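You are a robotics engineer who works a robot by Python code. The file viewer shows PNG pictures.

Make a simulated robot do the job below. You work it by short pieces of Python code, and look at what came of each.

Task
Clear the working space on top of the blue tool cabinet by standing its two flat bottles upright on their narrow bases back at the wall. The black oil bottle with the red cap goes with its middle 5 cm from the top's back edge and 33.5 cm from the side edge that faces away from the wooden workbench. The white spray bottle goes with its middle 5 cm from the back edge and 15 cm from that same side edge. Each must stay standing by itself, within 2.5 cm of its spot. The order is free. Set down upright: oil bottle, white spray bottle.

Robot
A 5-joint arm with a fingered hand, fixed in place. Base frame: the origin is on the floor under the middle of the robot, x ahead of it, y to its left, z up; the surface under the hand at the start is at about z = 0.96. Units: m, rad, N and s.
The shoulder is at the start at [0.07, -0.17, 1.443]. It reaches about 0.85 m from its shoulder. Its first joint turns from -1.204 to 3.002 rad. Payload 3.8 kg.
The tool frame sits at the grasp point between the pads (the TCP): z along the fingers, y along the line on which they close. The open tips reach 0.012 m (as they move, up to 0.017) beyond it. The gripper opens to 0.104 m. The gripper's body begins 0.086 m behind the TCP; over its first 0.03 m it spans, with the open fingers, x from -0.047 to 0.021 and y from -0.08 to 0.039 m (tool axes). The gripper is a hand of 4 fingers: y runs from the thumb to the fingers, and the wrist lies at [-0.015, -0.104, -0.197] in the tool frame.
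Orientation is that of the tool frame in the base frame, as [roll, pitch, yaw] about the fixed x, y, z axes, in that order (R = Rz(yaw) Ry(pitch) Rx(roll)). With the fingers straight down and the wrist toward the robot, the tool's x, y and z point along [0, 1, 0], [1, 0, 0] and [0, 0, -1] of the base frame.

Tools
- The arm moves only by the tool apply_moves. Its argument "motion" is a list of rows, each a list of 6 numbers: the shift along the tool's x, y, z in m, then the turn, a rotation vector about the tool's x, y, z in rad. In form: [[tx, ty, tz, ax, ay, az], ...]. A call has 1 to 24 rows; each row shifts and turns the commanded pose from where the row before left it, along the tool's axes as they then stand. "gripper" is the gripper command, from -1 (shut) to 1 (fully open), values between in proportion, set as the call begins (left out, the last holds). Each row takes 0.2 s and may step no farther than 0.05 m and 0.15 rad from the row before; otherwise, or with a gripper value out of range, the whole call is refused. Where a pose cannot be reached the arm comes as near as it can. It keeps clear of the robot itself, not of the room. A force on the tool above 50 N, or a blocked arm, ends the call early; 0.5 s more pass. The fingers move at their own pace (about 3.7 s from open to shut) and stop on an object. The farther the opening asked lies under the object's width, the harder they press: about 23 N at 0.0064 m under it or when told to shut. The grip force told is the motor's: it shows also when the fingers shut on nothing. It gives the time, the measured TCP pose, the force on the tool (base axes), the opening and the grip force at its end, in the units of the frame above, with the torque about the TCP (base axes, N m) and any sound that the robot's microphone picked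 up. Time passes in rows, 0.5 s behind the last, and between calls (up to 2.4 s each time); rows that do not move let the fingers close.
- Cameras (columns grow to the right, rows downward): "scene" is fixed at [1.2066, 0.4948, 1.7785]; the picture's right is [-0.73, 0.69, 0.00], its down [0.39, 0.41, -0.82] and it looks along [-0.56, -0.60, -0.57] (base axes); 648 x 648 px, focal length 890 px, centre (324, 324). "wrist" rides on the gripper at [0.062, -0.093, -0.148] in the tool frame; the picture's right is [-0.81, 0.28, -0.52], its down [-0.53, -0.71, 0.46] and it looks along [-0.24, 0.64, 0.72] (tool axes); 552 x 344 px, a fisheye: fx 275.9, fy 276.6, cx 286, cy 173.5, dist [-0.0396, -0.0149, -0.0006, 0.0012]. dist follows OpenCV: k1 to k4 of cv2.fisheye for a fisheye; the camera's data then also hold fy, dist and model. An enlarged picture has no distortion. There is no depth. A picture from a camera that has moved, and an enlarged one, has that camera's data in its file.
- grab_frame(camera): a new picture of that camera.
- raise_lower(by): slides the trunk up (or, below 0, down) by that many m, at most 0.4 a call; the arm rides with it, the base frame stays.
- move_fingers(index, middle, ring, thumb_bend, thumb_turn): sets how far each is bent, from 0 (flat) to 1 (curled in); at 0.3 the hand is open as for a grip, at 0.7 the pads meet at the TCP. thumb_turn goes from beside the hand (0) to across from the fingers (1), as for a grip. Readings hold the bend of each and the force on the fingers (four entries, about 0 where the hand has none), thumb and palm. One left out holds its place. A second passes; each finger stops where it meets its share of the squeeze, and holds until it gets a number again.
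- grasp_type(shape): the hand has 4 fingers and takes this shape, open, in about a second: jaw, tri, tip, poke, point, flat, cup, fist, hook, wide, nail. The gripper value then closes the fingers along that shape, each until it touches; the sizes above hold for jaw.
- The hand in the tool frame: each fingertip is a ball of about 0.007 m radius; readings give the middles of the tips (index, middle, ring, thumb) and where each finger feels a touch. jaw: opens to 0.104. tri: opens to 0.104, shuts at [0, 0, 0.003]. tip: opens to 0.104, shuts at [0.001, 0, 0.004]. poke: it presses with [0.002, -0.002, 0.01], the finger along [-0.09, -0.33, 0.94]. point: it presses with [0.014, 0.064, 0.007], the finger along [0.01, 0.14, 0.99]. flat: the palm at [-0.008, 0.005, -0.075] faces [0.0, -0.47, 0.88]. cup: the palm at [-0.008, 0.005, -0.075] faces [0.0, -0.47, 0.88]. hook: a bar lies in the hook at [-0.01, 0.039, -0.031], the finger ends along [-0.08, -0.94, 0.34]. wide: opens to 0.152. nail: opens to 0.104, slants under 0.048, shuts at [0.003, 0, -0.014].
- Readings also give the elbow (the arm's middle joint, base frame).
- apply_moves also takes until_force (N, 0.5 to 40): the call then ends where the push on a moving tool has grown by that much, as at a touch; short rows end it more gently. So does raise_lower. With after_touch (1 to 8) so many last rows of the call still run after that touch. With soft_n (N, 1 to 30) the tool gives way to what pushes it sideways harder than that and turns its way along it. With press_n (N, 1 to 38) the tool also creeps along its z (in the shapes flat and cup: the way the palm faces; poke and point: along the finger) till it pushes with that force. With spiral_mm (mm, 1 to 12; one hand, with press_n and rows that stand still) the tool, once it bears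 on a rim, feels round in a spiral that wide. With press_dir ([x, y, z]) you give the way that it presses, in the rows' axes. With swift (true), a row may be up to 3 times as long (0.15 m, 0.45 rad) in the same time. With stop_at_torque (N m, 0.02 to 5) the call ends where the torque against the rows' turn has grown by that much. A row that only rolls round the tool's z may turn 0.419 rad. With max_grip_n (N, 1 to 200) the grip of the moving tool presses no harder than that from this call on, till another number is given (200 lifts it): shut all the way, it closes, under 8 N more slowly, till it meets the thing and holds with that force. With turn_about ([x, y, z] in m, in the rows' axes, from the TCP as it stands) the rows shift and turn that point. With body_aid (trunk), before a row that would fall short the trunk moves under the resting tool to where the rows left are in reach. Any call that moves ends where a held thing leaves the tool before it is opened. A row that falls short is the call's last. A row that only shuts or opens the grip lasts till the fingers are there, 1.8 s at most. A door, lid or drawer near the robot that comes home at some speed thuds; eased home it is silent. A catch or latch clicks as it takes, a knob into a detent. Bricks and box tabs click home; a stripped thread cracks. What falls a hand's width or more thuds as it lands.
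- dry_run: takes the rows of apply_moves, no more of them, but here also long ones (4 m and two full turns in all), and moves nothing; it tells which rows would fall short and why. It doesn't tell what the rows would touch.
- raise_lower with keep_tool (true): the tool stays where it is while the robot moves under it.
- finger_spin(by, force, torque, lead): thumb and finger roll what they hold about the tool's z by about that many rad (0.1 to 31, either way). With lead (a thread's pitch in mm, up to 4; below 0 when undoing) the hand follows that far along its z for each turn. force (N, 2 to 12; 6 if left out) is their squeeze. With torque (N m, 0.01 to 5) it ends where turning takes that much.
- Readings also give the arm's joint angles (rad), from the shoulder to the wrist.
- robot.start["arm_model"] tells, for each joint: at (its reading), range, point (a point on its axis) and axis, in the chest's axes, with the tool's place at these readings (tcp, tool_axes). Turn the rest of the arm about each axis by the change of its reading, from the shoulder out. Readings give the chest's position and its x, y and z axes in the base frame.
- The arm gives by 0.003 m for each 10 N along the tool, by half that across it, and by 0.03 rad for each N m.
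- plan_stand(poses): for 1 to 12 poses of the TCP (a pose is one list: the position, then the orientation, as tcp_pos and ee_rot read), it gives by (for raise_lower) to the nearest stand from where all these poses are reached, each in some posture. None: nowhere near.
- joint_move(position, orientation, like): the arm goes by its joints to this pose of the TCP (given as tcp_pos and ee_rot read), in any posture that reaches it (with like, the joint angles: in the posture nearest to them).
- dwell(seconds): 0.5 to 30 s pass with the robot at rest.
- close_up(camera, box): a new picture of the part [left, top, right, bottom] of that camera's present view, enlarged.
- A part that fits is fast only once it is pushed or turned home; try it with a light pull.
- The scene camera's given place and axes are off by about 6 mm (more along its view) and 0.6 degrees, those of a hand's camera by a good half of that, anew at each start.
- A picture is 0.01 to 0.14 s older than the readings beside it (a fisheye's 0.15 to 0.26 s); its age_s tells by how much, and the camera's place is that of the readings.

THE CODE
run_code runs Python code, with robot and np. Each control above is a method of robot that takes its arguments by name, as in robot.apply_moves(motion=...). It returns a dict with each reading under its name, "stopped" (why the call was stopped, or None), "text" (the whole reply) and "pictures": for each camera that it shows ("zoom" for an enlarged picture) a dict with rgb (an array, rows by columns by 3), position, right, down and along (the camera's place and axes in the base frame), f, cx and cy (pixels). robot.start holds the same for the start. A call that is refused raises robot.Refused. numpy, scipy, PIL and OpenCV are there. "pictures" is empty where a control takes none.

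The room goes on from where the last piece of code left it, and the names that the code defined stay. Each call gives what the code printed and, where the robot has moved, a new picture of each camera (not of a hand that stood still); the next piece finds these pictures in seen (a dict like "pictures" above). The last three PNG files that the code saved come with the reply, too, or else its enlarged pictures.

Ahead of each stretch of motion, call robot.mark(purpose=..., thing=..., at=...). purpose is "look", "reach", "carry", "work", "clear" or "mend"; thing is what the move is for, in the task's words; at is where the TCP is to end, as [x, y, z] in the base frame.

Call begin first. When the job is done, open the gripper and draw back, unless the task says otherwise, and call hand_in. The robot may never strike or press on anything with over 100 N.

Request:
begin()

```text
The code runs in /workdir/runs/start0.
time: 0.0
tcp_pos: [0.5677, -0.4354, 1.1524]
ee_rot: [3.141, -0.001, 1.569]
wrist_force: [0.2, 1.2, 0.0]
moment: [0.01, 0.0, 0.01]
gripper_width: 0.1038
gripper_force: 0.0
shape: jaw
bend: [0.3, 0.3, 0.3, 0.3, 0.97]
finger forces: [0.0, 0.0, 0.0, 0.2, 0.1, 0.1]
fingertips: [[0.0054, 0.0579, 0.0032], [-0.0111, 0.0589, 0.0043], [-0.0283, 0.0597, -0.0003], [-0.0002, -0.058, 0.0019]]
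joint angles: [-0.925, 2.314, 0.0, 1.525, 0.0, 0.045, 2.314]
elbow: [0.27, -0.4229, 1.5561]
trunk travel left (down, up): [-0.896, 0.044]
chest position: [0.0, 0.0001, 1.4433]
chest axes: [[1.0, 0.0, -0.0001], [0.0, 1.0, 0.0003], [0.0001, -0.0003, 1.0]]
at 0 s; pictures: scene, wrist
```

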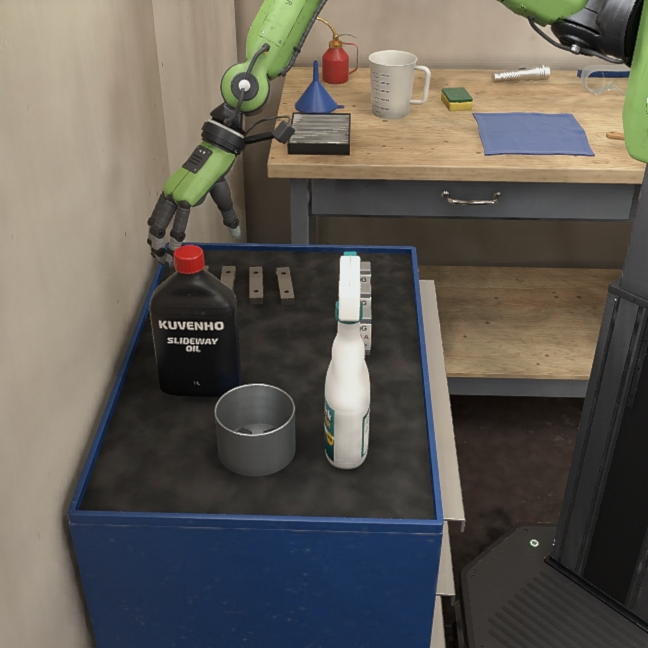

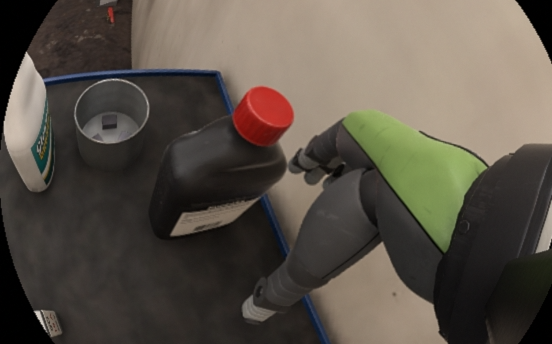

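```python
s=robot.start
for k,v in s.items():
    if k not in('pictures','text'): print(k,v)
for c,p in s['pictures'].items():
    print(c,{k:v for k,v in p.items() if k!='rgb'})
from PIL import Image
Image.fromarray(s['pictures']['scene']['rgb']).resize((1296,1296),Image.LANCZOS).save('s0.png')
Image.fromarray(s['pictures']['wrist']['rgb']).resize((1656,1032),Image.LANCZOS).save('w0.png')
```

```text
stopped None
time 0.0
tcp_pos [0.5677, -0.4354, 1.1524]
ee_rot [3.141, -0.001, 1.569]
wrist_force [0.2, 1.2, 0.0]
moment [0.01, 0.0, 0.01]
gripper_width 0.1038
gripper_force 0.0
shape jaw
bend [0.3, 0.3, 0.3, 0.3, 0.97]
finger forces [0.0, 0.0, 0.0, 0.2, 0.1, 0.1]
fingertips [[0.0054, 0.0579, 0.0032], [-0.0111, 0.0589, 0.0043], [-0.0283, 0.0597, -0.0003], [-0.0002, -0.058, 0.0019]]
joint angles [-0.925, 2.314, 0.0, 1.525, 0.0, 0.045, 2.314]
elbow [0.27, -0.4229, 1.5561]
trunk travel left (down, up) [-0.896, 0.044]
chest position [0.0, 0.0001, 1.4433]
chest axes [[1.0, 0.0, -0.0001], [0.0, 1.0, 0.0003], [0.0001, -0.0003, 1.0]]
arm_model {'at': [-0.92502, 2.31413, 0.0, 1.52524, 0.0, 0.04573, 2.31413], 'range': [[-1.15192, 2.96706], [-0.40143, 2.56563], [0.0, 0.0], [0.03491, 2.51327], [0.0, 0.0], [-2.00713, 2.00713], [-3.00197, 3.00197]], 'point': [[0.0699, -0.1, 0.0001], [0.0699, -0.1692, 0.0001], [0.125, -0.2442, 0.0416], [0.2713, -0.4191, 0.1148], [0.3432, -0.444, 0.0573], [0.4639, -0.4505, -0.0929], [0.497, -0.4505, -0.1368]], 'axis': [[0.0, -1.0, 0.0003], [-0.6019, 0.0002, 0.7986], [0.0, 0.0, 0.0], [0.5879, 0.6769, 0.4429], [0.0, 0.0, 0.0], [0.5879, 0.6769, 0.4429], [0.6018, -0.0001, -0.7986]], 'slides': [False, False, False, False, False, False, False], 'tcp': [0.5683, -0.4355, -0.2902], 'tool_axes': [[-0.0001, 1.0, -0.0002], [1.0, 0.0001, 0.0], [0.0, -0.0002, -1.0]]}
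scene {'position': array([1.2066, 0.4948, 1.7785]), 'right': array([-0.7279,  0.6857,  0.    ]), 'down': array([ 0.3887,  0.4125, -0.8239]), 'along': array([-0.5649, -0.5996, -0.5668]), 'f': 890.2, 'cx': 324.0, 'cy': 324.0, 'age_s': 0.088}
wrist {'position': array([ 0.4757, -0.3742,  1.2982]), 'right': array([ 0.2747, -0.8103,  0.5176]), 'down': array([-0.7127, -0.533 , -0.4562]), 'along': array([ 0.6455, -0.2437, -0.7238]), 'f': 275.9, 'cx': 286.0, 'cy': 173.5, 'fy': 276.6, 'dist': array([-0.0396, -0.0149, -0.0006,  0.0012]), 'model': 'fisheye', 'age_s': 0.22}
at 0 s; pictures: s0.png, w0.png
```

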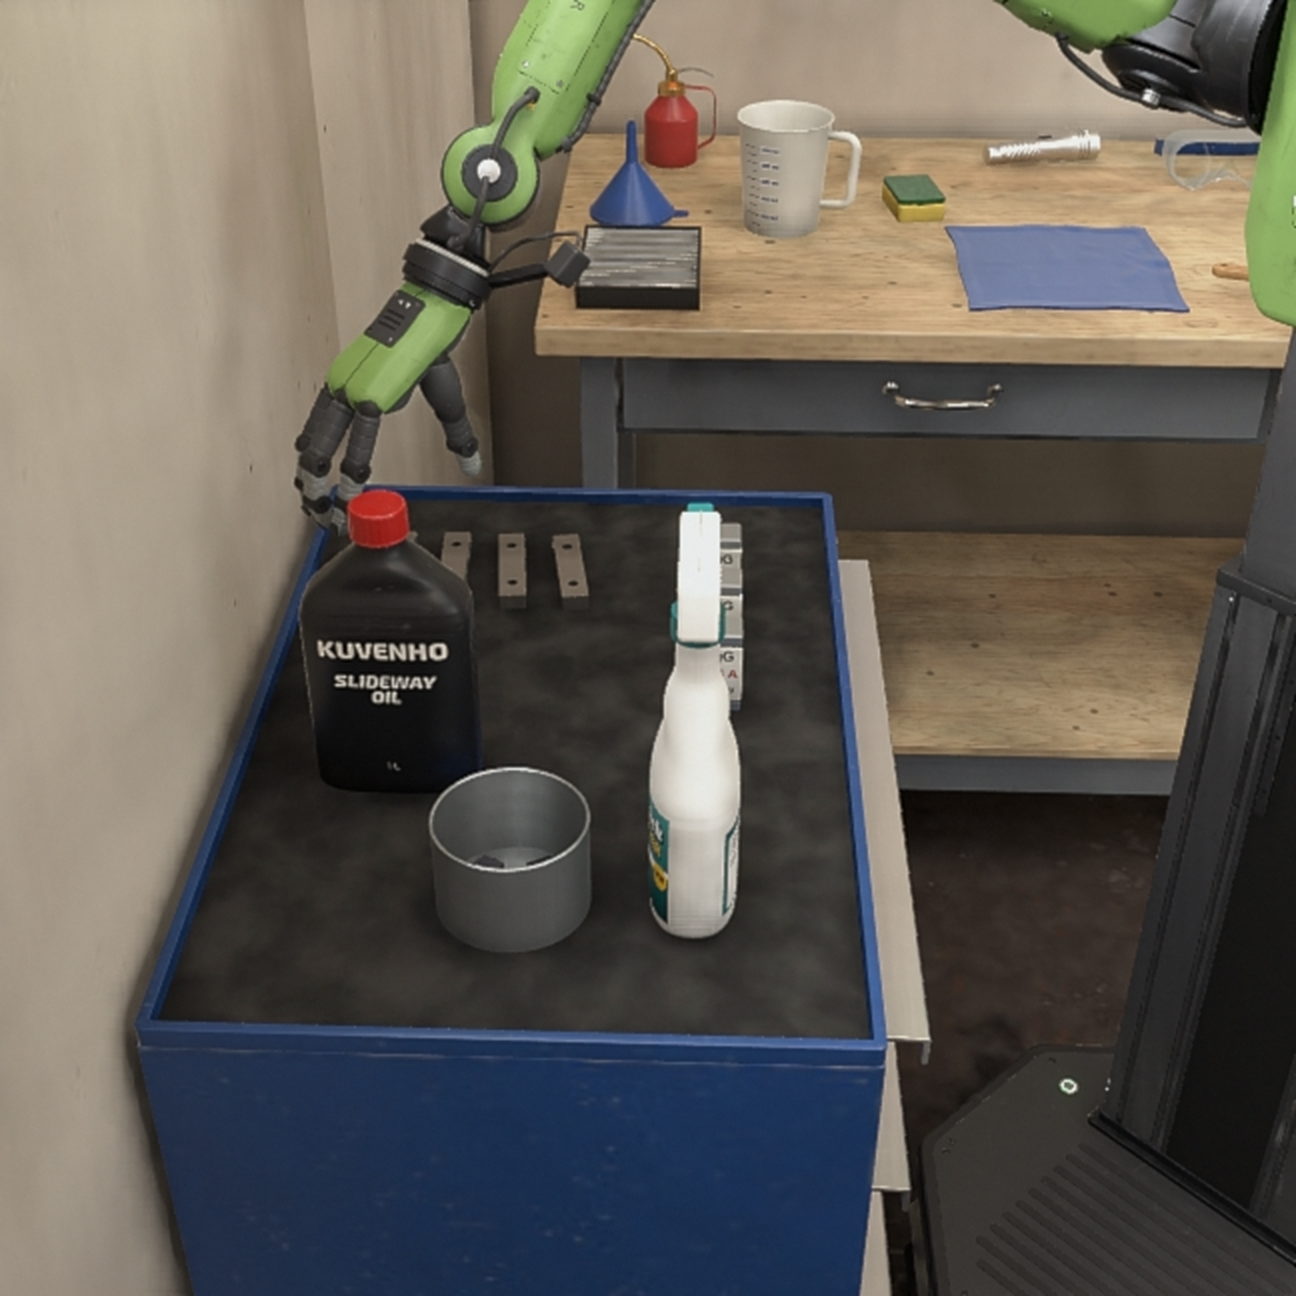

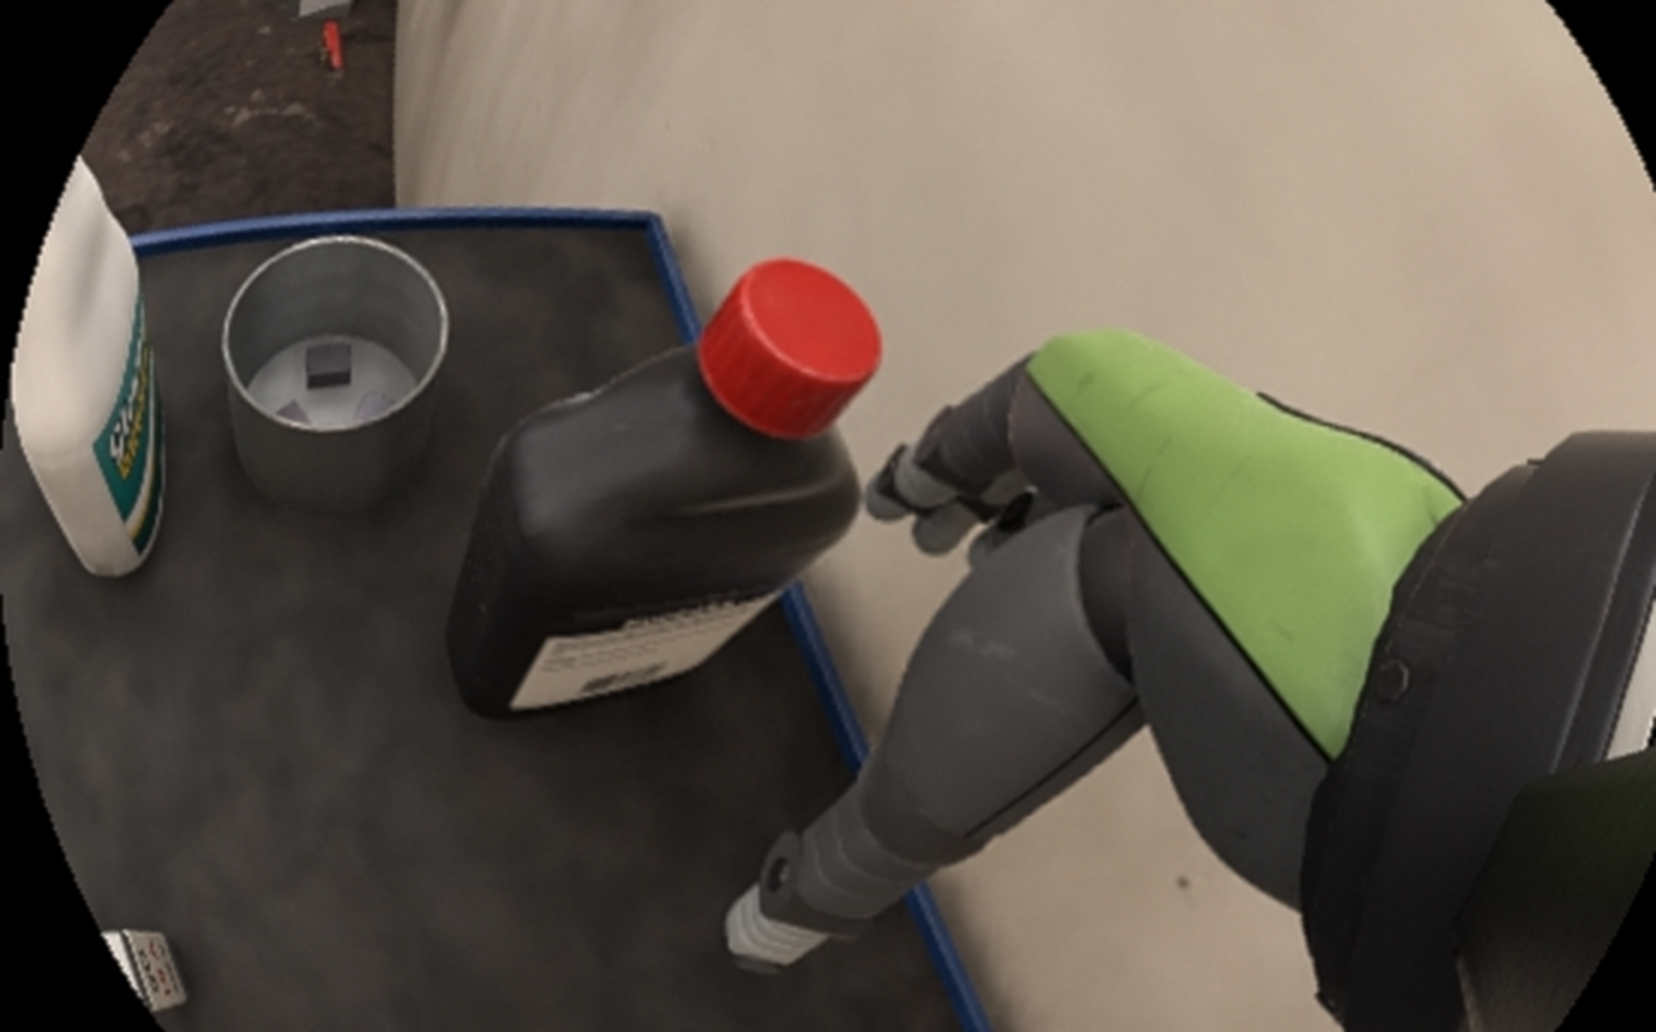

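```python
import cv2
from scipy.spatial.transform import Rotation as Rot
from PIL import ImageDraw
Z={}
def zoom(name,cam,box,save=True):
    r=robot.close_up(camera=cam,box=box)
    p=r['pictures']['zoom']; Z[name]=p
    print(name,p['rgb'].shape,{k:v for k,v in p.items() if k!='rgb'})
    if save: Image.fromarray(p['rgb']).save(name+'.png')
    return p
zoom('oil','scene',[110,235,280,405])
zoom('spray','scene',[230,240,470,480])
zoom('near','scene',[50,380,230,560])
```

```text
oil (648, 648, 3) {'position': array([1.2066, 0.4948, 1.7785]), 'right': array([-0.7279,  0.6857,  0.    ]), 'down': array([ 0.3887,  0.4125, -0.8239]), 'along': array([-0.5649, -0.5996, -0.5668]), 'f': 3393.2, 'cx': 815.7, 'cy': 339.2, 'age_s': 0.088}
spray (648, 648, 3) {'position': array([1.2066, 0.4948, 1.7785]), 'right': array([-0.7279,  0.6857,  0.    ]), 'down': array([ 0.3887,  0.4125, -0.8239]), 'along': array([-0.5649, -0.5996, -0.5668]), 'f': 2403.5, 'cx': 253.8, 'cy': 226.8, 'age_s': 0.088}
near (648, 648, 3) {'position': array([1.2066, 0.4948, 1.7785]), 'right': array([-0.7279,  0.6857,  0.    ]), 'down': array([ 0.3887,  0.4125, -0.8239]), 'along': array([-0.5649, -0.5996, -0.5668]), 'f': 3204.7, 'cx': 986.4, 'cy': -201.6, 'age_s': 0.088}
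at 0 s; pictures: oil.png, spray.png, near.png
```

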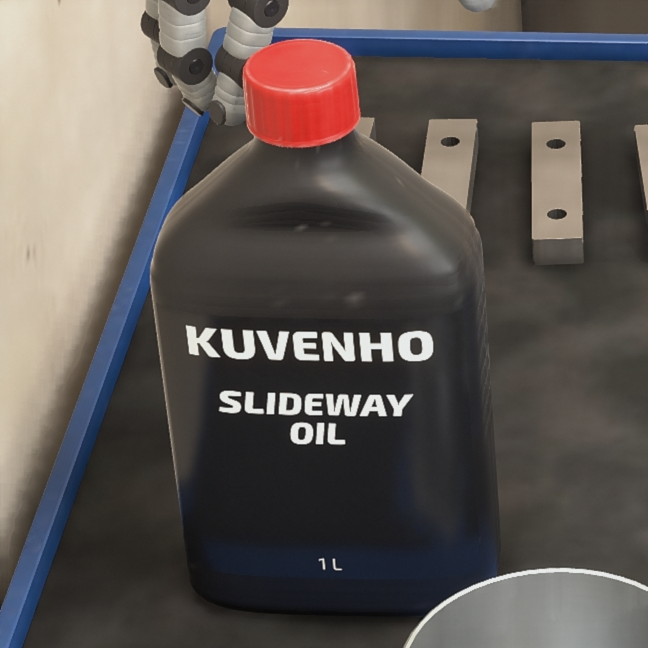

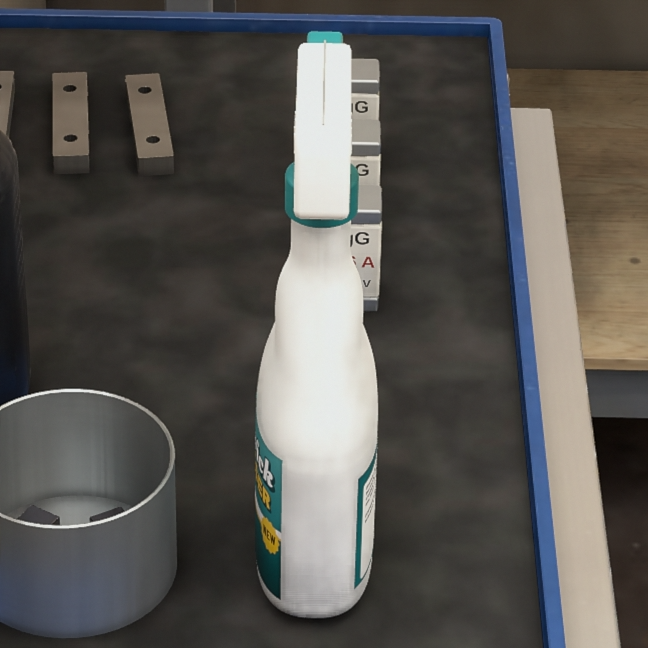

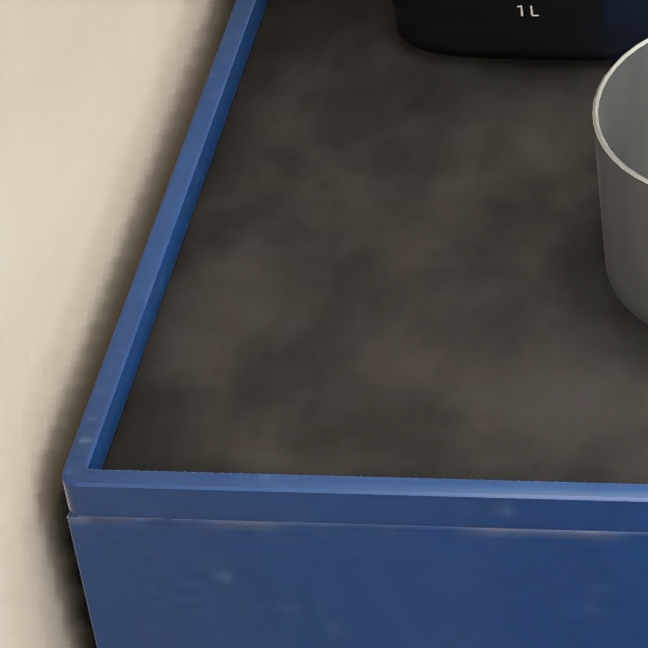

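```python
zoom('w1','wrist',[130,40,330,240])
zoom('w2','wrist',[0,40,170,210])
zoom('nr','scene',[380,470,488,578])
```

```text
w1 (552, 552, 3) {'position': array([ 0.4757, -0.3742,  1.2982]), 'right': array([ 0.2747, -0.8103,  0.5176]), 'down': array([-0.7127, -0.533 , -0.4562]), 'along': array([ 0.6455, -0.2437, -0.7238]), 'f': 608.3, 'cx': 443.9, 'cy': 379.5, 'age_s': 0.22}
w2 (552, 552, 3) {'position': array([ 0.4757, -0.3742,  1.2982]), 'right': array([ 0.2747, -0.8103,  0.5176]), 'down': array([-0.7127, -0.533 , -0.4562]), 'along': array([ 0.6455, -0.2437, -0.7238]), 'f': 128.7, 'cx': 275.8, 'cy': 275.8, 'age_s': 0.22}
nr (648, 648, 3) {'position': array([1.2066, 0.4948, 1.7785]), 'right': array([-0.7279,  0.6857,  0.    ]), 'down': array([ 0.3887,  0.4125, -0.8239]), 'along': array([-0.5649, -0.5996, -0.5668]), 'f': 5341.1, 'cx': -336.0, 'cy': -876.0, 'age_s': 0.088}
at 0 s; pictures: w1.png, w2.png, nr.png
```

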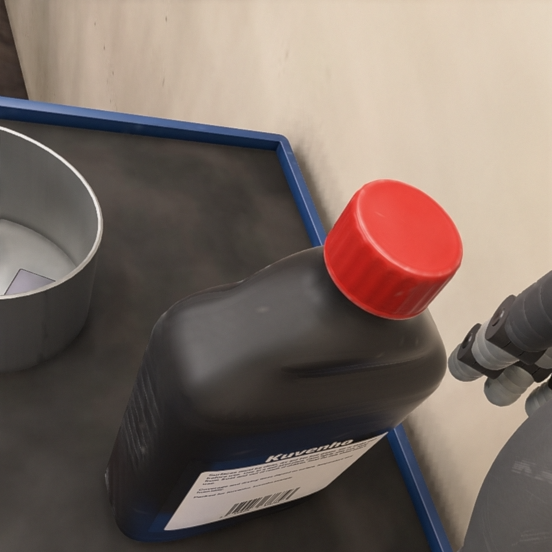

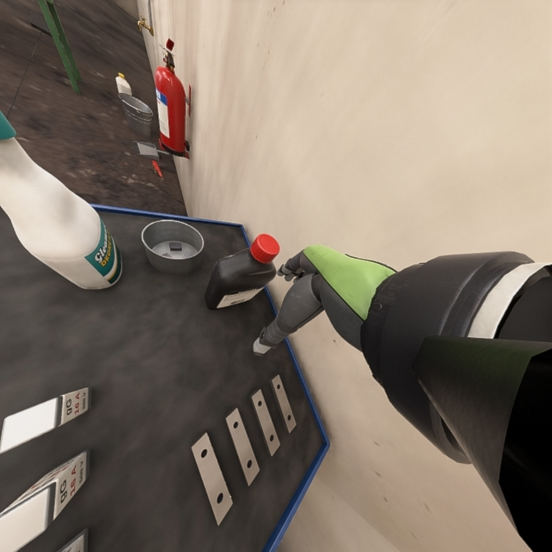

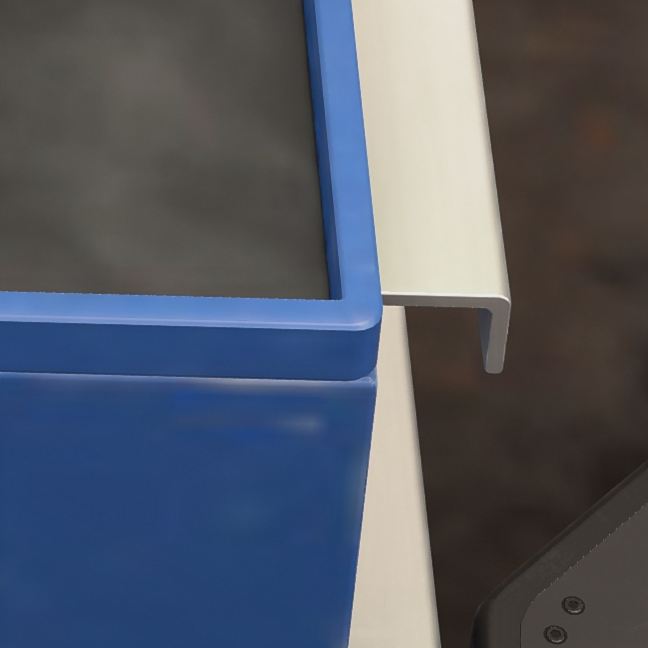

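```python
zoom('w3','wrist',[180,45,300,165])
zoom('bars','scene',[150,225,310,385])
im=Image.fromarray(Z['w2']['rgb']).crop((170,350,370,550)).resize((1000,1000),Image.LANCZOS); im.save('w2c.png')
```

```text
w3 (552, 552, 3) {'position': array([ 0.4757, -0.3742,  1.2982]), 'right': array([ 0.2747, -0.8103,  0.5176]), 'down': array([-0.7127, -0.533 , -0.4562]), 'along': array([ 0.6455, -0.2437, -0.7238]), 'f': 1077.9, 'cx': 487.5, 'cy': 584.8, 'age_s': 0.22}
bars (648, 648, 3) {'position': array([1.2066, 0.4948, 1.7785]), 'right': array([-0.7279,  0.6857,  0.    ]), 'down': array([ 0.3887,  0.4125, -0.8239]), 'along': array([-0.5649, -0.5996, -0.5668]), 'f': 3605.2, 'cx': 704.7, 'cy': 400.9, 'age_s': 0.088}
at 0 s; pictures: w3.png, bars.png, w2c.png
```

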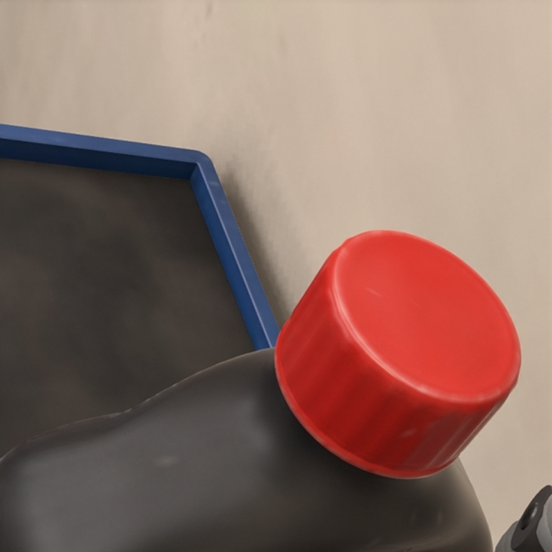

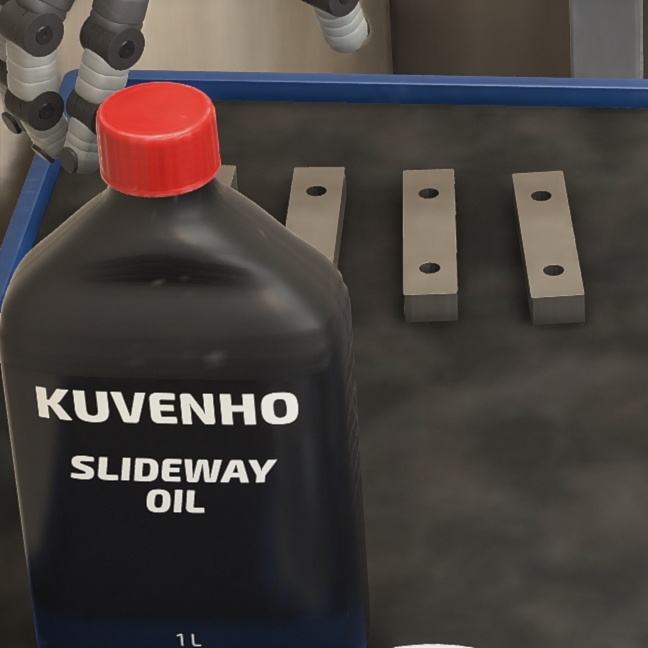

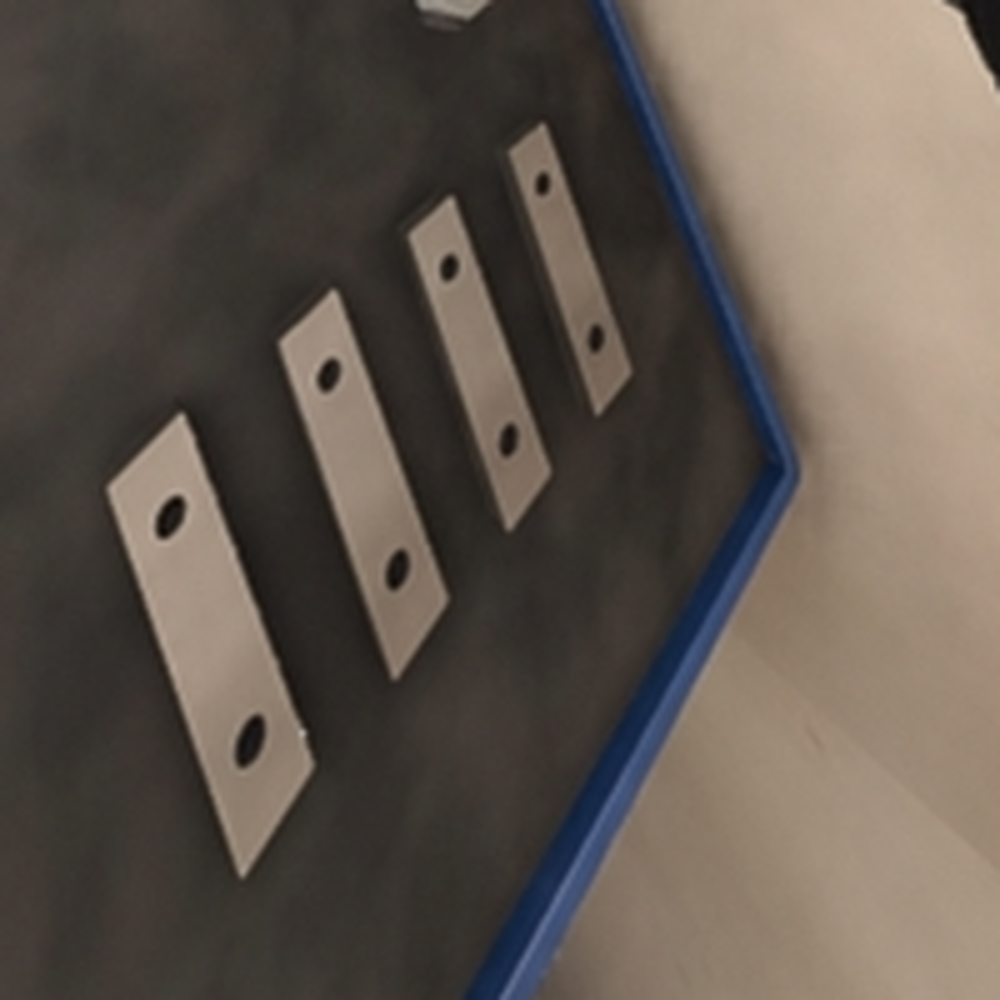

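```python
np.set_printoptions(precision=4,suppress=True,linewidth=160)
def ray(p,u,v):
    if p.get('model')=='fisheye':
        K=np.array([[p['f'],0,p['cx']],[0,p['fy'],p['cy']],[0,0,1.]])
        x,y=cv2.fisheye.undistortPoints(np.array([[[u,v]]],float),K,np.array(p['dist'],float))[0,0]
    else:
        x=(u-p['cx'])/p['f'];y=(v-p['cy'])/p['f']
    d=x*np.array(p['right'])+y*np.array(p['down'])+np.array(p['along'])
    return np.array(p['position']),d/np.linalg.norm(d)
def proj(p,X):
    X=np.atleast_2d(X)-p['position']
    c=np.stack([X@p['right'],X@p['down'],X@p['along']],1)
    if p.get('model')=='fisheye':
        r=np.hypot(c[:,0],c[:,1]);th=np.arctan2(r,c[:,2]);k=p['dist']
        td=th*(1+k[0]*th**2+k[1]*th**4+k[2]*th**6+k[3]*th**8)
        return np.stack([p['cx']+p['f']*td*c[:,0]/r,p['cy']+p['fy']*td*c[:,1]/r],1)
    return np.stack([p['cx']+p['f']*c[:,0]/c[:,2],p['cy']+p['f']*c[:,1]/c[:,2]],1)
def onz(p,u,v,z):
    o,d=ray(p,u,v);return o+d*(z-o[2])/d[2]
def tri(*obs):
    A=np.zeros((3,3));b=np.zeros(3);rs=[ray(*o) for o in obs]
    for o,d in rs:
        M=np.eye(3)-np.outer(d,d);A+=M;b+=M@o
    X=np.linalg.solve(A,b)
    return X,[round(float(np.linalg.norm(np.cross(X-o,d))),4) for o,d in rs]
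S0=s['pictures']['scene'];W0=s['pictures']['wrist']
w2c=lambda u,v:(Z['w2'],170+u/5,350+v/5)
pairs={'nb_in':((Z['near'],88,469),(Z['w3'],197,163)),
'cap':((Z['bars'],156,111),(Z['w3'],427,315)),
'h1':((Z['bars'],553,270),w2c(171,517)),
'h2':((Z['bars'],541,196),w2c(250,741)),
'h3':((Z['bars'],429,268),w2c(329,375)),
'h4':((Z['bars'],428,193),w2c(397,569)),
'h5':((Z['bars'],316,191),w2c(508,440)),
'fb':((Z['bars'],66,71),w2c(802,470)),
}
for k,v in pairs.items(): print(k,*tri(*v))
for z in (0.96,0.97,0.98):
    c=[onz(Z['near'],88,469,z),onz(Z['nr'],342,299,z),onz(Z['spray'],491,24,z),onz(Z['bars'],66,71,z)]
    print(z,np.array(c),np.linalg.norm(c[1]-c[0]),np.linalg.norm(c[2]-c[1]),np.degrees(np.arctan2(*(c[0]-c[1])[1::-1])),np.degrees(np.arctan2(*(c[2]-c[1])[1::-1])))
def RR(r): return Rot.from_euler('xyz',r['ee_rot']).as_matrix()
tips=np.array(s['tcp_pos'])+np.array(s['fingertips'])@RR(s).T
print(tips,proj(Z['bars'],tips),proj(Z['w1'],tips),proj(W0,tips)*3)
```

```text
nb_in [ 0.8968 -0.2845  0.9603] [0.0013, 0.0013]
cap [ 0.626  -0.3865  1.1797] [0.0003, 0.0003]
h1 [ 0.3754 -0.4813  0.9643] [0.0006, 0.0006]
h2 [ 0.3395 -0.5303  0.964 ] [0.0007, 0.0007]
h3 [ 0.4127 -0.5177  0.9648] [0.0004, 0.0004]
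h4 [ 0.3749 -0.5641  0.9655] [0.0006, 0.0006]
h5 [ 0.4093 -0.5984  0.9658] [0.0005, 0.0005]
fb [ 0.4241 -0.7649  0.963 ] [0.0003, 0.0003]
0.96 [[ 0.8971 -0.2864  0.96  ]
 [ 0.581   0.0333  0.96  ]
 [ 0.1046 -0.438   0.96  ]
 [ 0.4212 -0.7691  0.96  ]] 0.44958982213133497 0.6701062310378576 -45.315834072239284 -135.30830445187047
0.97 [[ 0.9009 -0.2768  0.97  ]
 [ 0.5886  0.0389  0.97  ]
 [ 0.118  -0.4266  0.97  ]
 [ 0.4308 -0.7537  0.97  ]] 0.4440969715249656 0.6619192276042859 -45.315834072239305 -135.30830445187044
0.98 [[ 0.9047 -0.2673  0.98  ]
 [ 0.5962  0.0445  0.98  ]
 [ 0.1315 -0.4152  0.98  ]
 [ 0.4404 -0.7382  0.98  ]] 0.43860412091859613 0.6537322241707141 -45.3158340722393 -135.30830445187047
[[ 0.6256 -0.4301  1.1492]
 [ 0.6266 -0.4466  1.1481]
 [ 0.6273 -0.4638  1.1527]
 [ 0.5097 -0.4355  1.1505]] [[ 90.0739 142.3003]
 [ 60.2946 128.4671]
 [ 28.584   99.7071]
 [344.4988  22.6002]] [[470.0356 354.1568]
 [504.9164 378.1967]
 [549.2138 395.8662]
 [370.0448 700.2565]] [[893.5147 485.9746]
 [940.7138 518.7288]
 [999.6873 542.5747]
 [766.8665 917.3013]]
at 0 s; pictures: none, as the robot has not moved
```

```python
zoom('wf','wrist',[270,120,370,220])
zoom('ww','wrist',[90,0,190,100])
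zoom('sf','scene',[140,170,248,278])
```

```text
wf (552, 552, 3) {'position': array([ 0.4757, -0.3742,  1.2982]), 'right': array([ 0.2747, -0.8103,  0.5176]), 'down': array([-0.7127, -0.533 , -0.4562]), 'along': array([ 0.6455, -0.2437, -0.7238]), 'f': 1453.4, 'cx': 86.1, 'cy': 295.5, 'age_s': 0.22}
ww (552, 552, 3) {'position': array([ 0.4757, -0.3742,  1.2982]), 'right': array([ 0.2747, -0.8103,  0.5176]), 'down': array([-0.7127, -0.533 , -0.4562]), 'along': array([ 0.6455, -0.2437, -0.7238]), 'f': 692.9, 'cx': 812.2, 'cy': 733.9, 'age_s': 0.22}
sf (648, 648, 3) {'position': array([1.2066, 0.4948, 1.7785]), 'right': array([-0.7279,  0.6857,  0.    ]), 'down': array([ 0.3887,  0.4125, -0.8239]), 'along': array([-0.5649, -0.5996, -0.5668]), 'f': 5341.1, 'cx': 1104.0, 'cy': 924.0, 'age_s': 0.088}
at 0 s; pictures: wf.png, ww.png, sf.png
```

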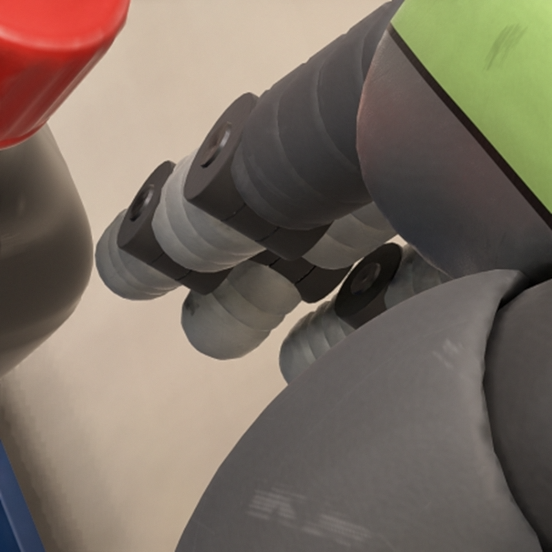

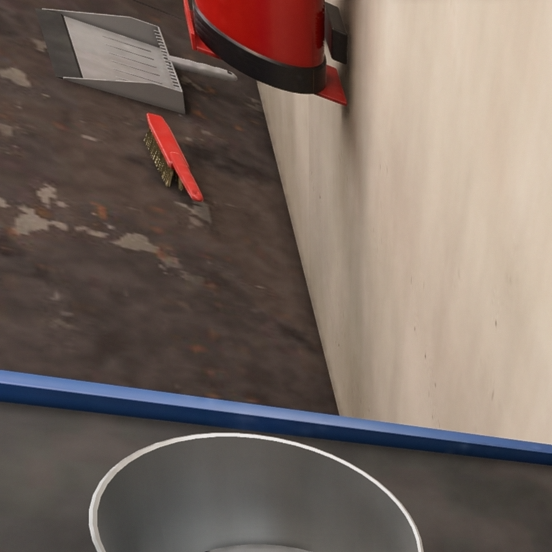

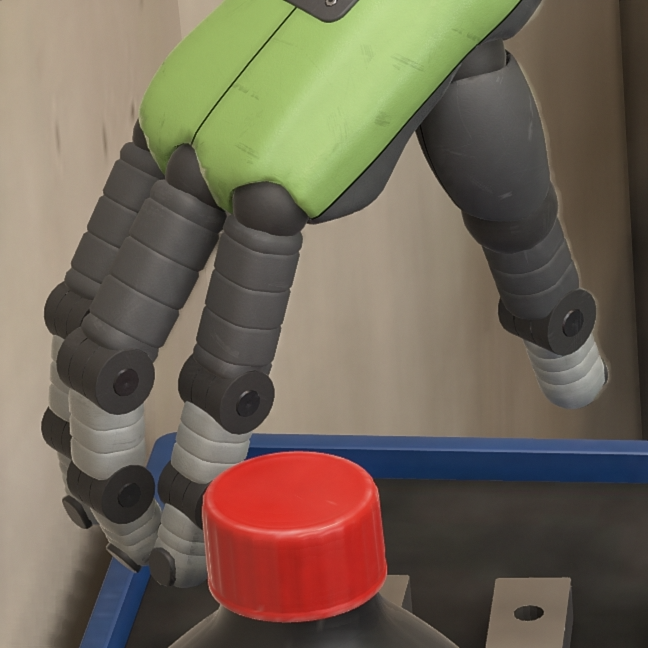

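```python
from scipy.optimize import least_squares
print(proj(Z['sf'],tips),proj(Z['wf'],tips))
def corr(p,x):
    # x: 6 values, in the camera's own axes
    q=dict(p);M=np.stack([p['right'],p['down'],p['along']],1)
    M2=M@Rot.from_rotvec(x[3:]).as_matrix()
    q['position']=np.array(p['position'])+M@x[:3]
    q['right'],q['down'],q['along']=M2.T
    return q
names=list(pairs)
X0=np.array([tri(*pairs[k])[0] for k in names])
tipobs=[(0,Z['sf'],3,(576,378)),(0,Z['sf'],0,(185,558)),(1,Z['wf'],0,(138,258)),(1,Z['wf'],1,(224,318))]
def res(x):
    xs,xw=x[:6],x[6:12];X=x[12:].reshape(-1,3);r=[]
    r+=list(xs/np.array([.004,.004,.007,.007,.007,.007]));r+=list(xw/np.array([.0025,.0025,.004,.004,.004,.004]))
    for k,P in zip(names,X):
        (p1,u1,v1),(p2,u2,v2)=pairs[k]
        w=3 if k=='fb' else 1
        r+=list((proj(corr(p1,xs),P)[0]-[u1,v1])/1.5/w)
        r+=list((proj(corr(p2,xw),P)[0]-[u2,v2])/(0.6 if p2['f']<200 else (4 if k=='cap' else 1.5))/w)
    for c,p,i,uv in tipobs:
        r+=list((proj(corr(p,xw if c else xs),tips[i])[0]-uv)/(10 if c else 6))
    zs=X[2:7,2];r+=list((zs-zs.mean())/0.0003)
    r.append((X[0,2]-X[7,2])/0.001)
    z=X[0,2]
    c=[onz(corr(Z['near'],xs),88,469,z),onz(corr(Z['nr'],xs),342,299,z),onz(corr(Z['spray'],xs),491,24,z)]
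    u=c[0]-c[1];v=c[2]-c[1];r.append(u@v/np.linalg.norm(u)/np.linalg.norm(v)/0.002)
    return np.array(r)
sol=least_squares(res,np.r_[np.zeros(12),X0.ravel()],x_scale=0.003)
xs,xw=sol.x[:6],sol.x[6:12]
print(xs,xw,sol.cost);print(sol.fun.round(1))
XX=dict(zip(names,sol.x[12:].reshape(-1,3)));print(XX)
CS=lambda p:corr(p,xs);CW=lambda p:corr(p,xw)
zr=XX['nb_in'][2]
c=[onz(CS(Z['near']),88,469,zr),onz(CS(Z['nr']),342,299,zr),onz(CS(Z['spray']),491,24,zr)]
eb=(c[1]-c[0]);print(np.linalg.norm(eb));eb/=np.linalg.norm(eb);ea=c[2]-c[1];print(np.linalg.norm(ea));ea/=np.linalg.norm(ea)
print(ea,eb,np.degrees(np.arctan2(ea[1],ea[0])))
O=c[0].copy();O[2]=0
ab=lambda P:np.array([(P-O)@ea,(P-O)@eb,P[2]])
print('outer',ab(onz(CS(Z['nr']),383,328,zr)),ab(onz(CS(Z['near']),60,484,zr)),ab(XX['fb']))
print('floor/wall',ab(onz(CW(Z['ww']),339,412,0)),ab(onz(CW(Z['ww']),259,90,0)))
o,d=ray(CW(Z['w3']),191,181);t=np.linalg.norm((c[0]-o)[:2])/np.linalg.norm(d[:2]);print('mat',o+d*t)
print('cap',ab(XX['cap']))
```

```text
[[193.4321 540.8848]
 [149.3141 520.391 ]
 [102.3349 477.783 ]
 [570.3623 363.5492]] [[ 148.5452  234.9478]
 [ 231.8854  292.3861]
 [ 337.7243  334.6035]
 [ -90.3608 1061.8777]]
[ 0.0023 -0.0014  0.0051  0.002  -0.0019 -0.0019] [ 0.0009 -0.0031 -0.0034  0.0004  0.0024  0.0018] 3.7693281905829985
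[ 0.6 -0.3  0.7  0.3 -0.3 -0.3  0.4 -1.2 -0.9  0.1  0.6  0.5  0.2  0.1  0.3 -0.1  0.   0.   0.1 -0.  -0.2 -0.1 -0.2 -0.  -0.1 -0.1 -0.2 -0.   0.1 -0.1  0.
 -0.1 -0.   0.3  0.1  0.1  0.   0.1  0.2  0.  -0.   0.2  0.1  0.1 -1.  -0.2  0.9 -0.6 -0.  -0.1 -0.4 -0.5 -0.  -0.  -0.   0.1  0.  -0.  -0.3]
{'nb_in': array([ 0.8951, -0.2835,  0.9667]), 'cap': array([ 0.6263, -0.3849,  1.1843]), 'h1': array([ 0.3775, -0.4786,  0.9716]), 'h2': array([ 0.342 , -0.5271,  0.9716]), 'h3': array([ 0.4141, -0.5151,  0.9716]), 'h4': array([ 0.3763, -0.5618,  0.9716]), 'h5': array([ 0.4104, -0.5963,  0.9716]), 'fb': array([ 0.4238, -0.7649,  0.9667])}
0.4457420378306998
0.6669074619380869
[-0.7092 -0.705  -0.    ] [-0.7054  0.7088  0.    ] -135.17295200486498
outer [-0.0073  0.4535  0.9667] [-0.0072 -0.0077  0.9667] [ 0.6738 -0.0088  0.9667]
floor/wall [-1.0769 -0.0163  0.    ] [-2.2149 -0.0149  0.    ]
mat [ 0.8954 -0.2841  0.9557]
cap [0.2623 0.1178 1.1843]
at 0 s; pictures: none, as the robot has not moved
```

```python
ang=np.radians(-135.15);ea=np.array([np.cos(ang),np.sin(ang),0]);eb=np.array([ea[1],-ea[0],0]);print(ea,eb)
O=c[0].copy();O[2]=0;O=O-0.0075*(ea+eb)
ez=np.array([0,0,1.]);ZT=0.956
ab=lambda P:np.stack([(np.array(P)-O)@ea,(np.array(P)-O)@eb,np.array(P)[...,2]],-1)
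W=lambda a,b,z:O+a*ea+b*eb+z*ez
def ona(p,u,v,a):
    o,d=ray(p,u,v);return o+d*(a-(o-O)@ea)/(d@ea)
def onb(p,u,v,b):
    o,d=ray(p,u,v);return o+d*(b-(o-O)@eb)/(d@eb)
print('O',O,'targets',W(.335,.05,ZT),W(.15,.05,ZT),'tcp',ab(s['tcp_pos']),ab(tips),'shoulder',ab([0.07,-0.17,1.443]),'cam',ab(S0['position']),ab(W0['position']))
capab=ab(XX['cap']);print(capab)
p=CS(Z['sf'])
print('cap lr',ab(ona(p,203,500,capab[0])),ab(ona(p,379,492,capab[0])),ab(ona(p,208,583,capab[0])),ab(ona(p,387,572,capab[0])),'front bottom',ab(ona(p,290,622,capab[0]-.02)),'front top',ab(ona(p,285,535,capab[0]-.02)))
p=CS(Z['oil'])
print('oil',ab(onz(p,235,609,ZT)),ab(onz(p,420,615,ZT)),ab(ona(p,151,270,capab[0])),ab(ona(p,483,250,capab[0]+.015)))
print('oil w',[ab(onz(CW(W0),u/3,v/3,ZT)) for u,v in[(490,717),(560,711),(680,675),(452,670)]])
p=CS(Z['spray'])
print('spray base front',ab(onz(p,311,618,ZT)))
print('spray base w',[ab(onz(CW(Z['w2']),u,v,ZT)) for u,v in[(84,289),(100,290),(115,286),(122,278)]])
print('tin',ab(onz(CS(S0),256,475,ZT)),ab(onz(CW(W0),335/3,512/3,ZT)))
Image.fromarray(Z['w2']['rgb']).crop((0,100,220,320)).resize((1100,1100),Image.LANCZOS).save('w2d.png')
zoom('sp2','scene',[295,245,403,353])
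zoom('w4','wrist',[0,30,90,200])
```

```text
[-0.709  -0.7053  0.    ] [-0.7053  0.709   0.    ]
O [ 0.9058 -0.2834  0.    ] targets [ 0.6331 -0.4843  0.956 ] [ 0.7642 -0.3538  0.956 ] tcp [0.3469 0.1307 1.1524] [[0.3021 0.0937 1.1492]
 [0.3131 0.0813 1.1481]
 [0.3246 0.0685 1.1527]
 [0.3881 0.1716 1.1505]] shoulder [0.5126 0.6699 1.443 ] cam [-0.7621  0.3396  1.7785] [0.369  0.239  1.2982]
[0.2698 0.1253 1.1843]
cap lr [0.2698 0.1054 1.1824] [0.2698 0.145  1.1853] [0.2698 0.1045 1.161 ] [0.2698 0.1452 1.1647] front bottom [0.2498 0.1264 1.1633] front top [0.2498 0.1273 1.1856]
oil [0.2494 0.0842 0.956 ] [0.2483 0.1555 0.956 ] [0.2698 0.0634 1.0976] [0.2848 0.1834 1.0994]
oil w [array([0.2915, 0.171 , 0.956 ]), array([0.2958, 0.139 , 0.956 ]), array([0.2926, 0.0769, 0.956 ]), array([0.268 , 0.1821, 0.956 ])]
spray base front [0.1036 0.34   0.956 ]
spray base w [array([0.1968, 0.3581, 0.956 ]), array([0.2024, 0.3409, 0.956 ]), array([0.1978, 0.3233, 0.956 ]), array([0.1819, 0.3141, 0.956 ])]
tin [0.088  0.2236 0.956 ] [0.1857 0.2226 0.956 ]
sp2 (648, 648, 3) {'position': array([1.2066, 0.4948, 1.7785]), 'right': array([-0.7279,  0.6857,  0.    ]), 'down': array([ 0.3887,  0.4125, -0.8239]), 'along': array([-0.5649, -0.5996, -0.5668]), 'f': 5341.1, 'cx': 174.0, 'cy': 474.0, 'age_s': 0.088}
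w4 (552, 552, 3) {'position': array([ 0.4757, -0.3742,  1.2982]), 'right': array([ 0.2747, -0.8103,  0.5176]), 'down': array([-0.7127, -0.533 , -0.4562]), 'along': array([ 0.6455, -0.2437, -0.7238]), 'f': 128.7, 'cx': 275.8, 'cy': 275.8, 'age_s': 0.22}
at 0 s; pictures: w2d.png, sp2.png, w4.png
```

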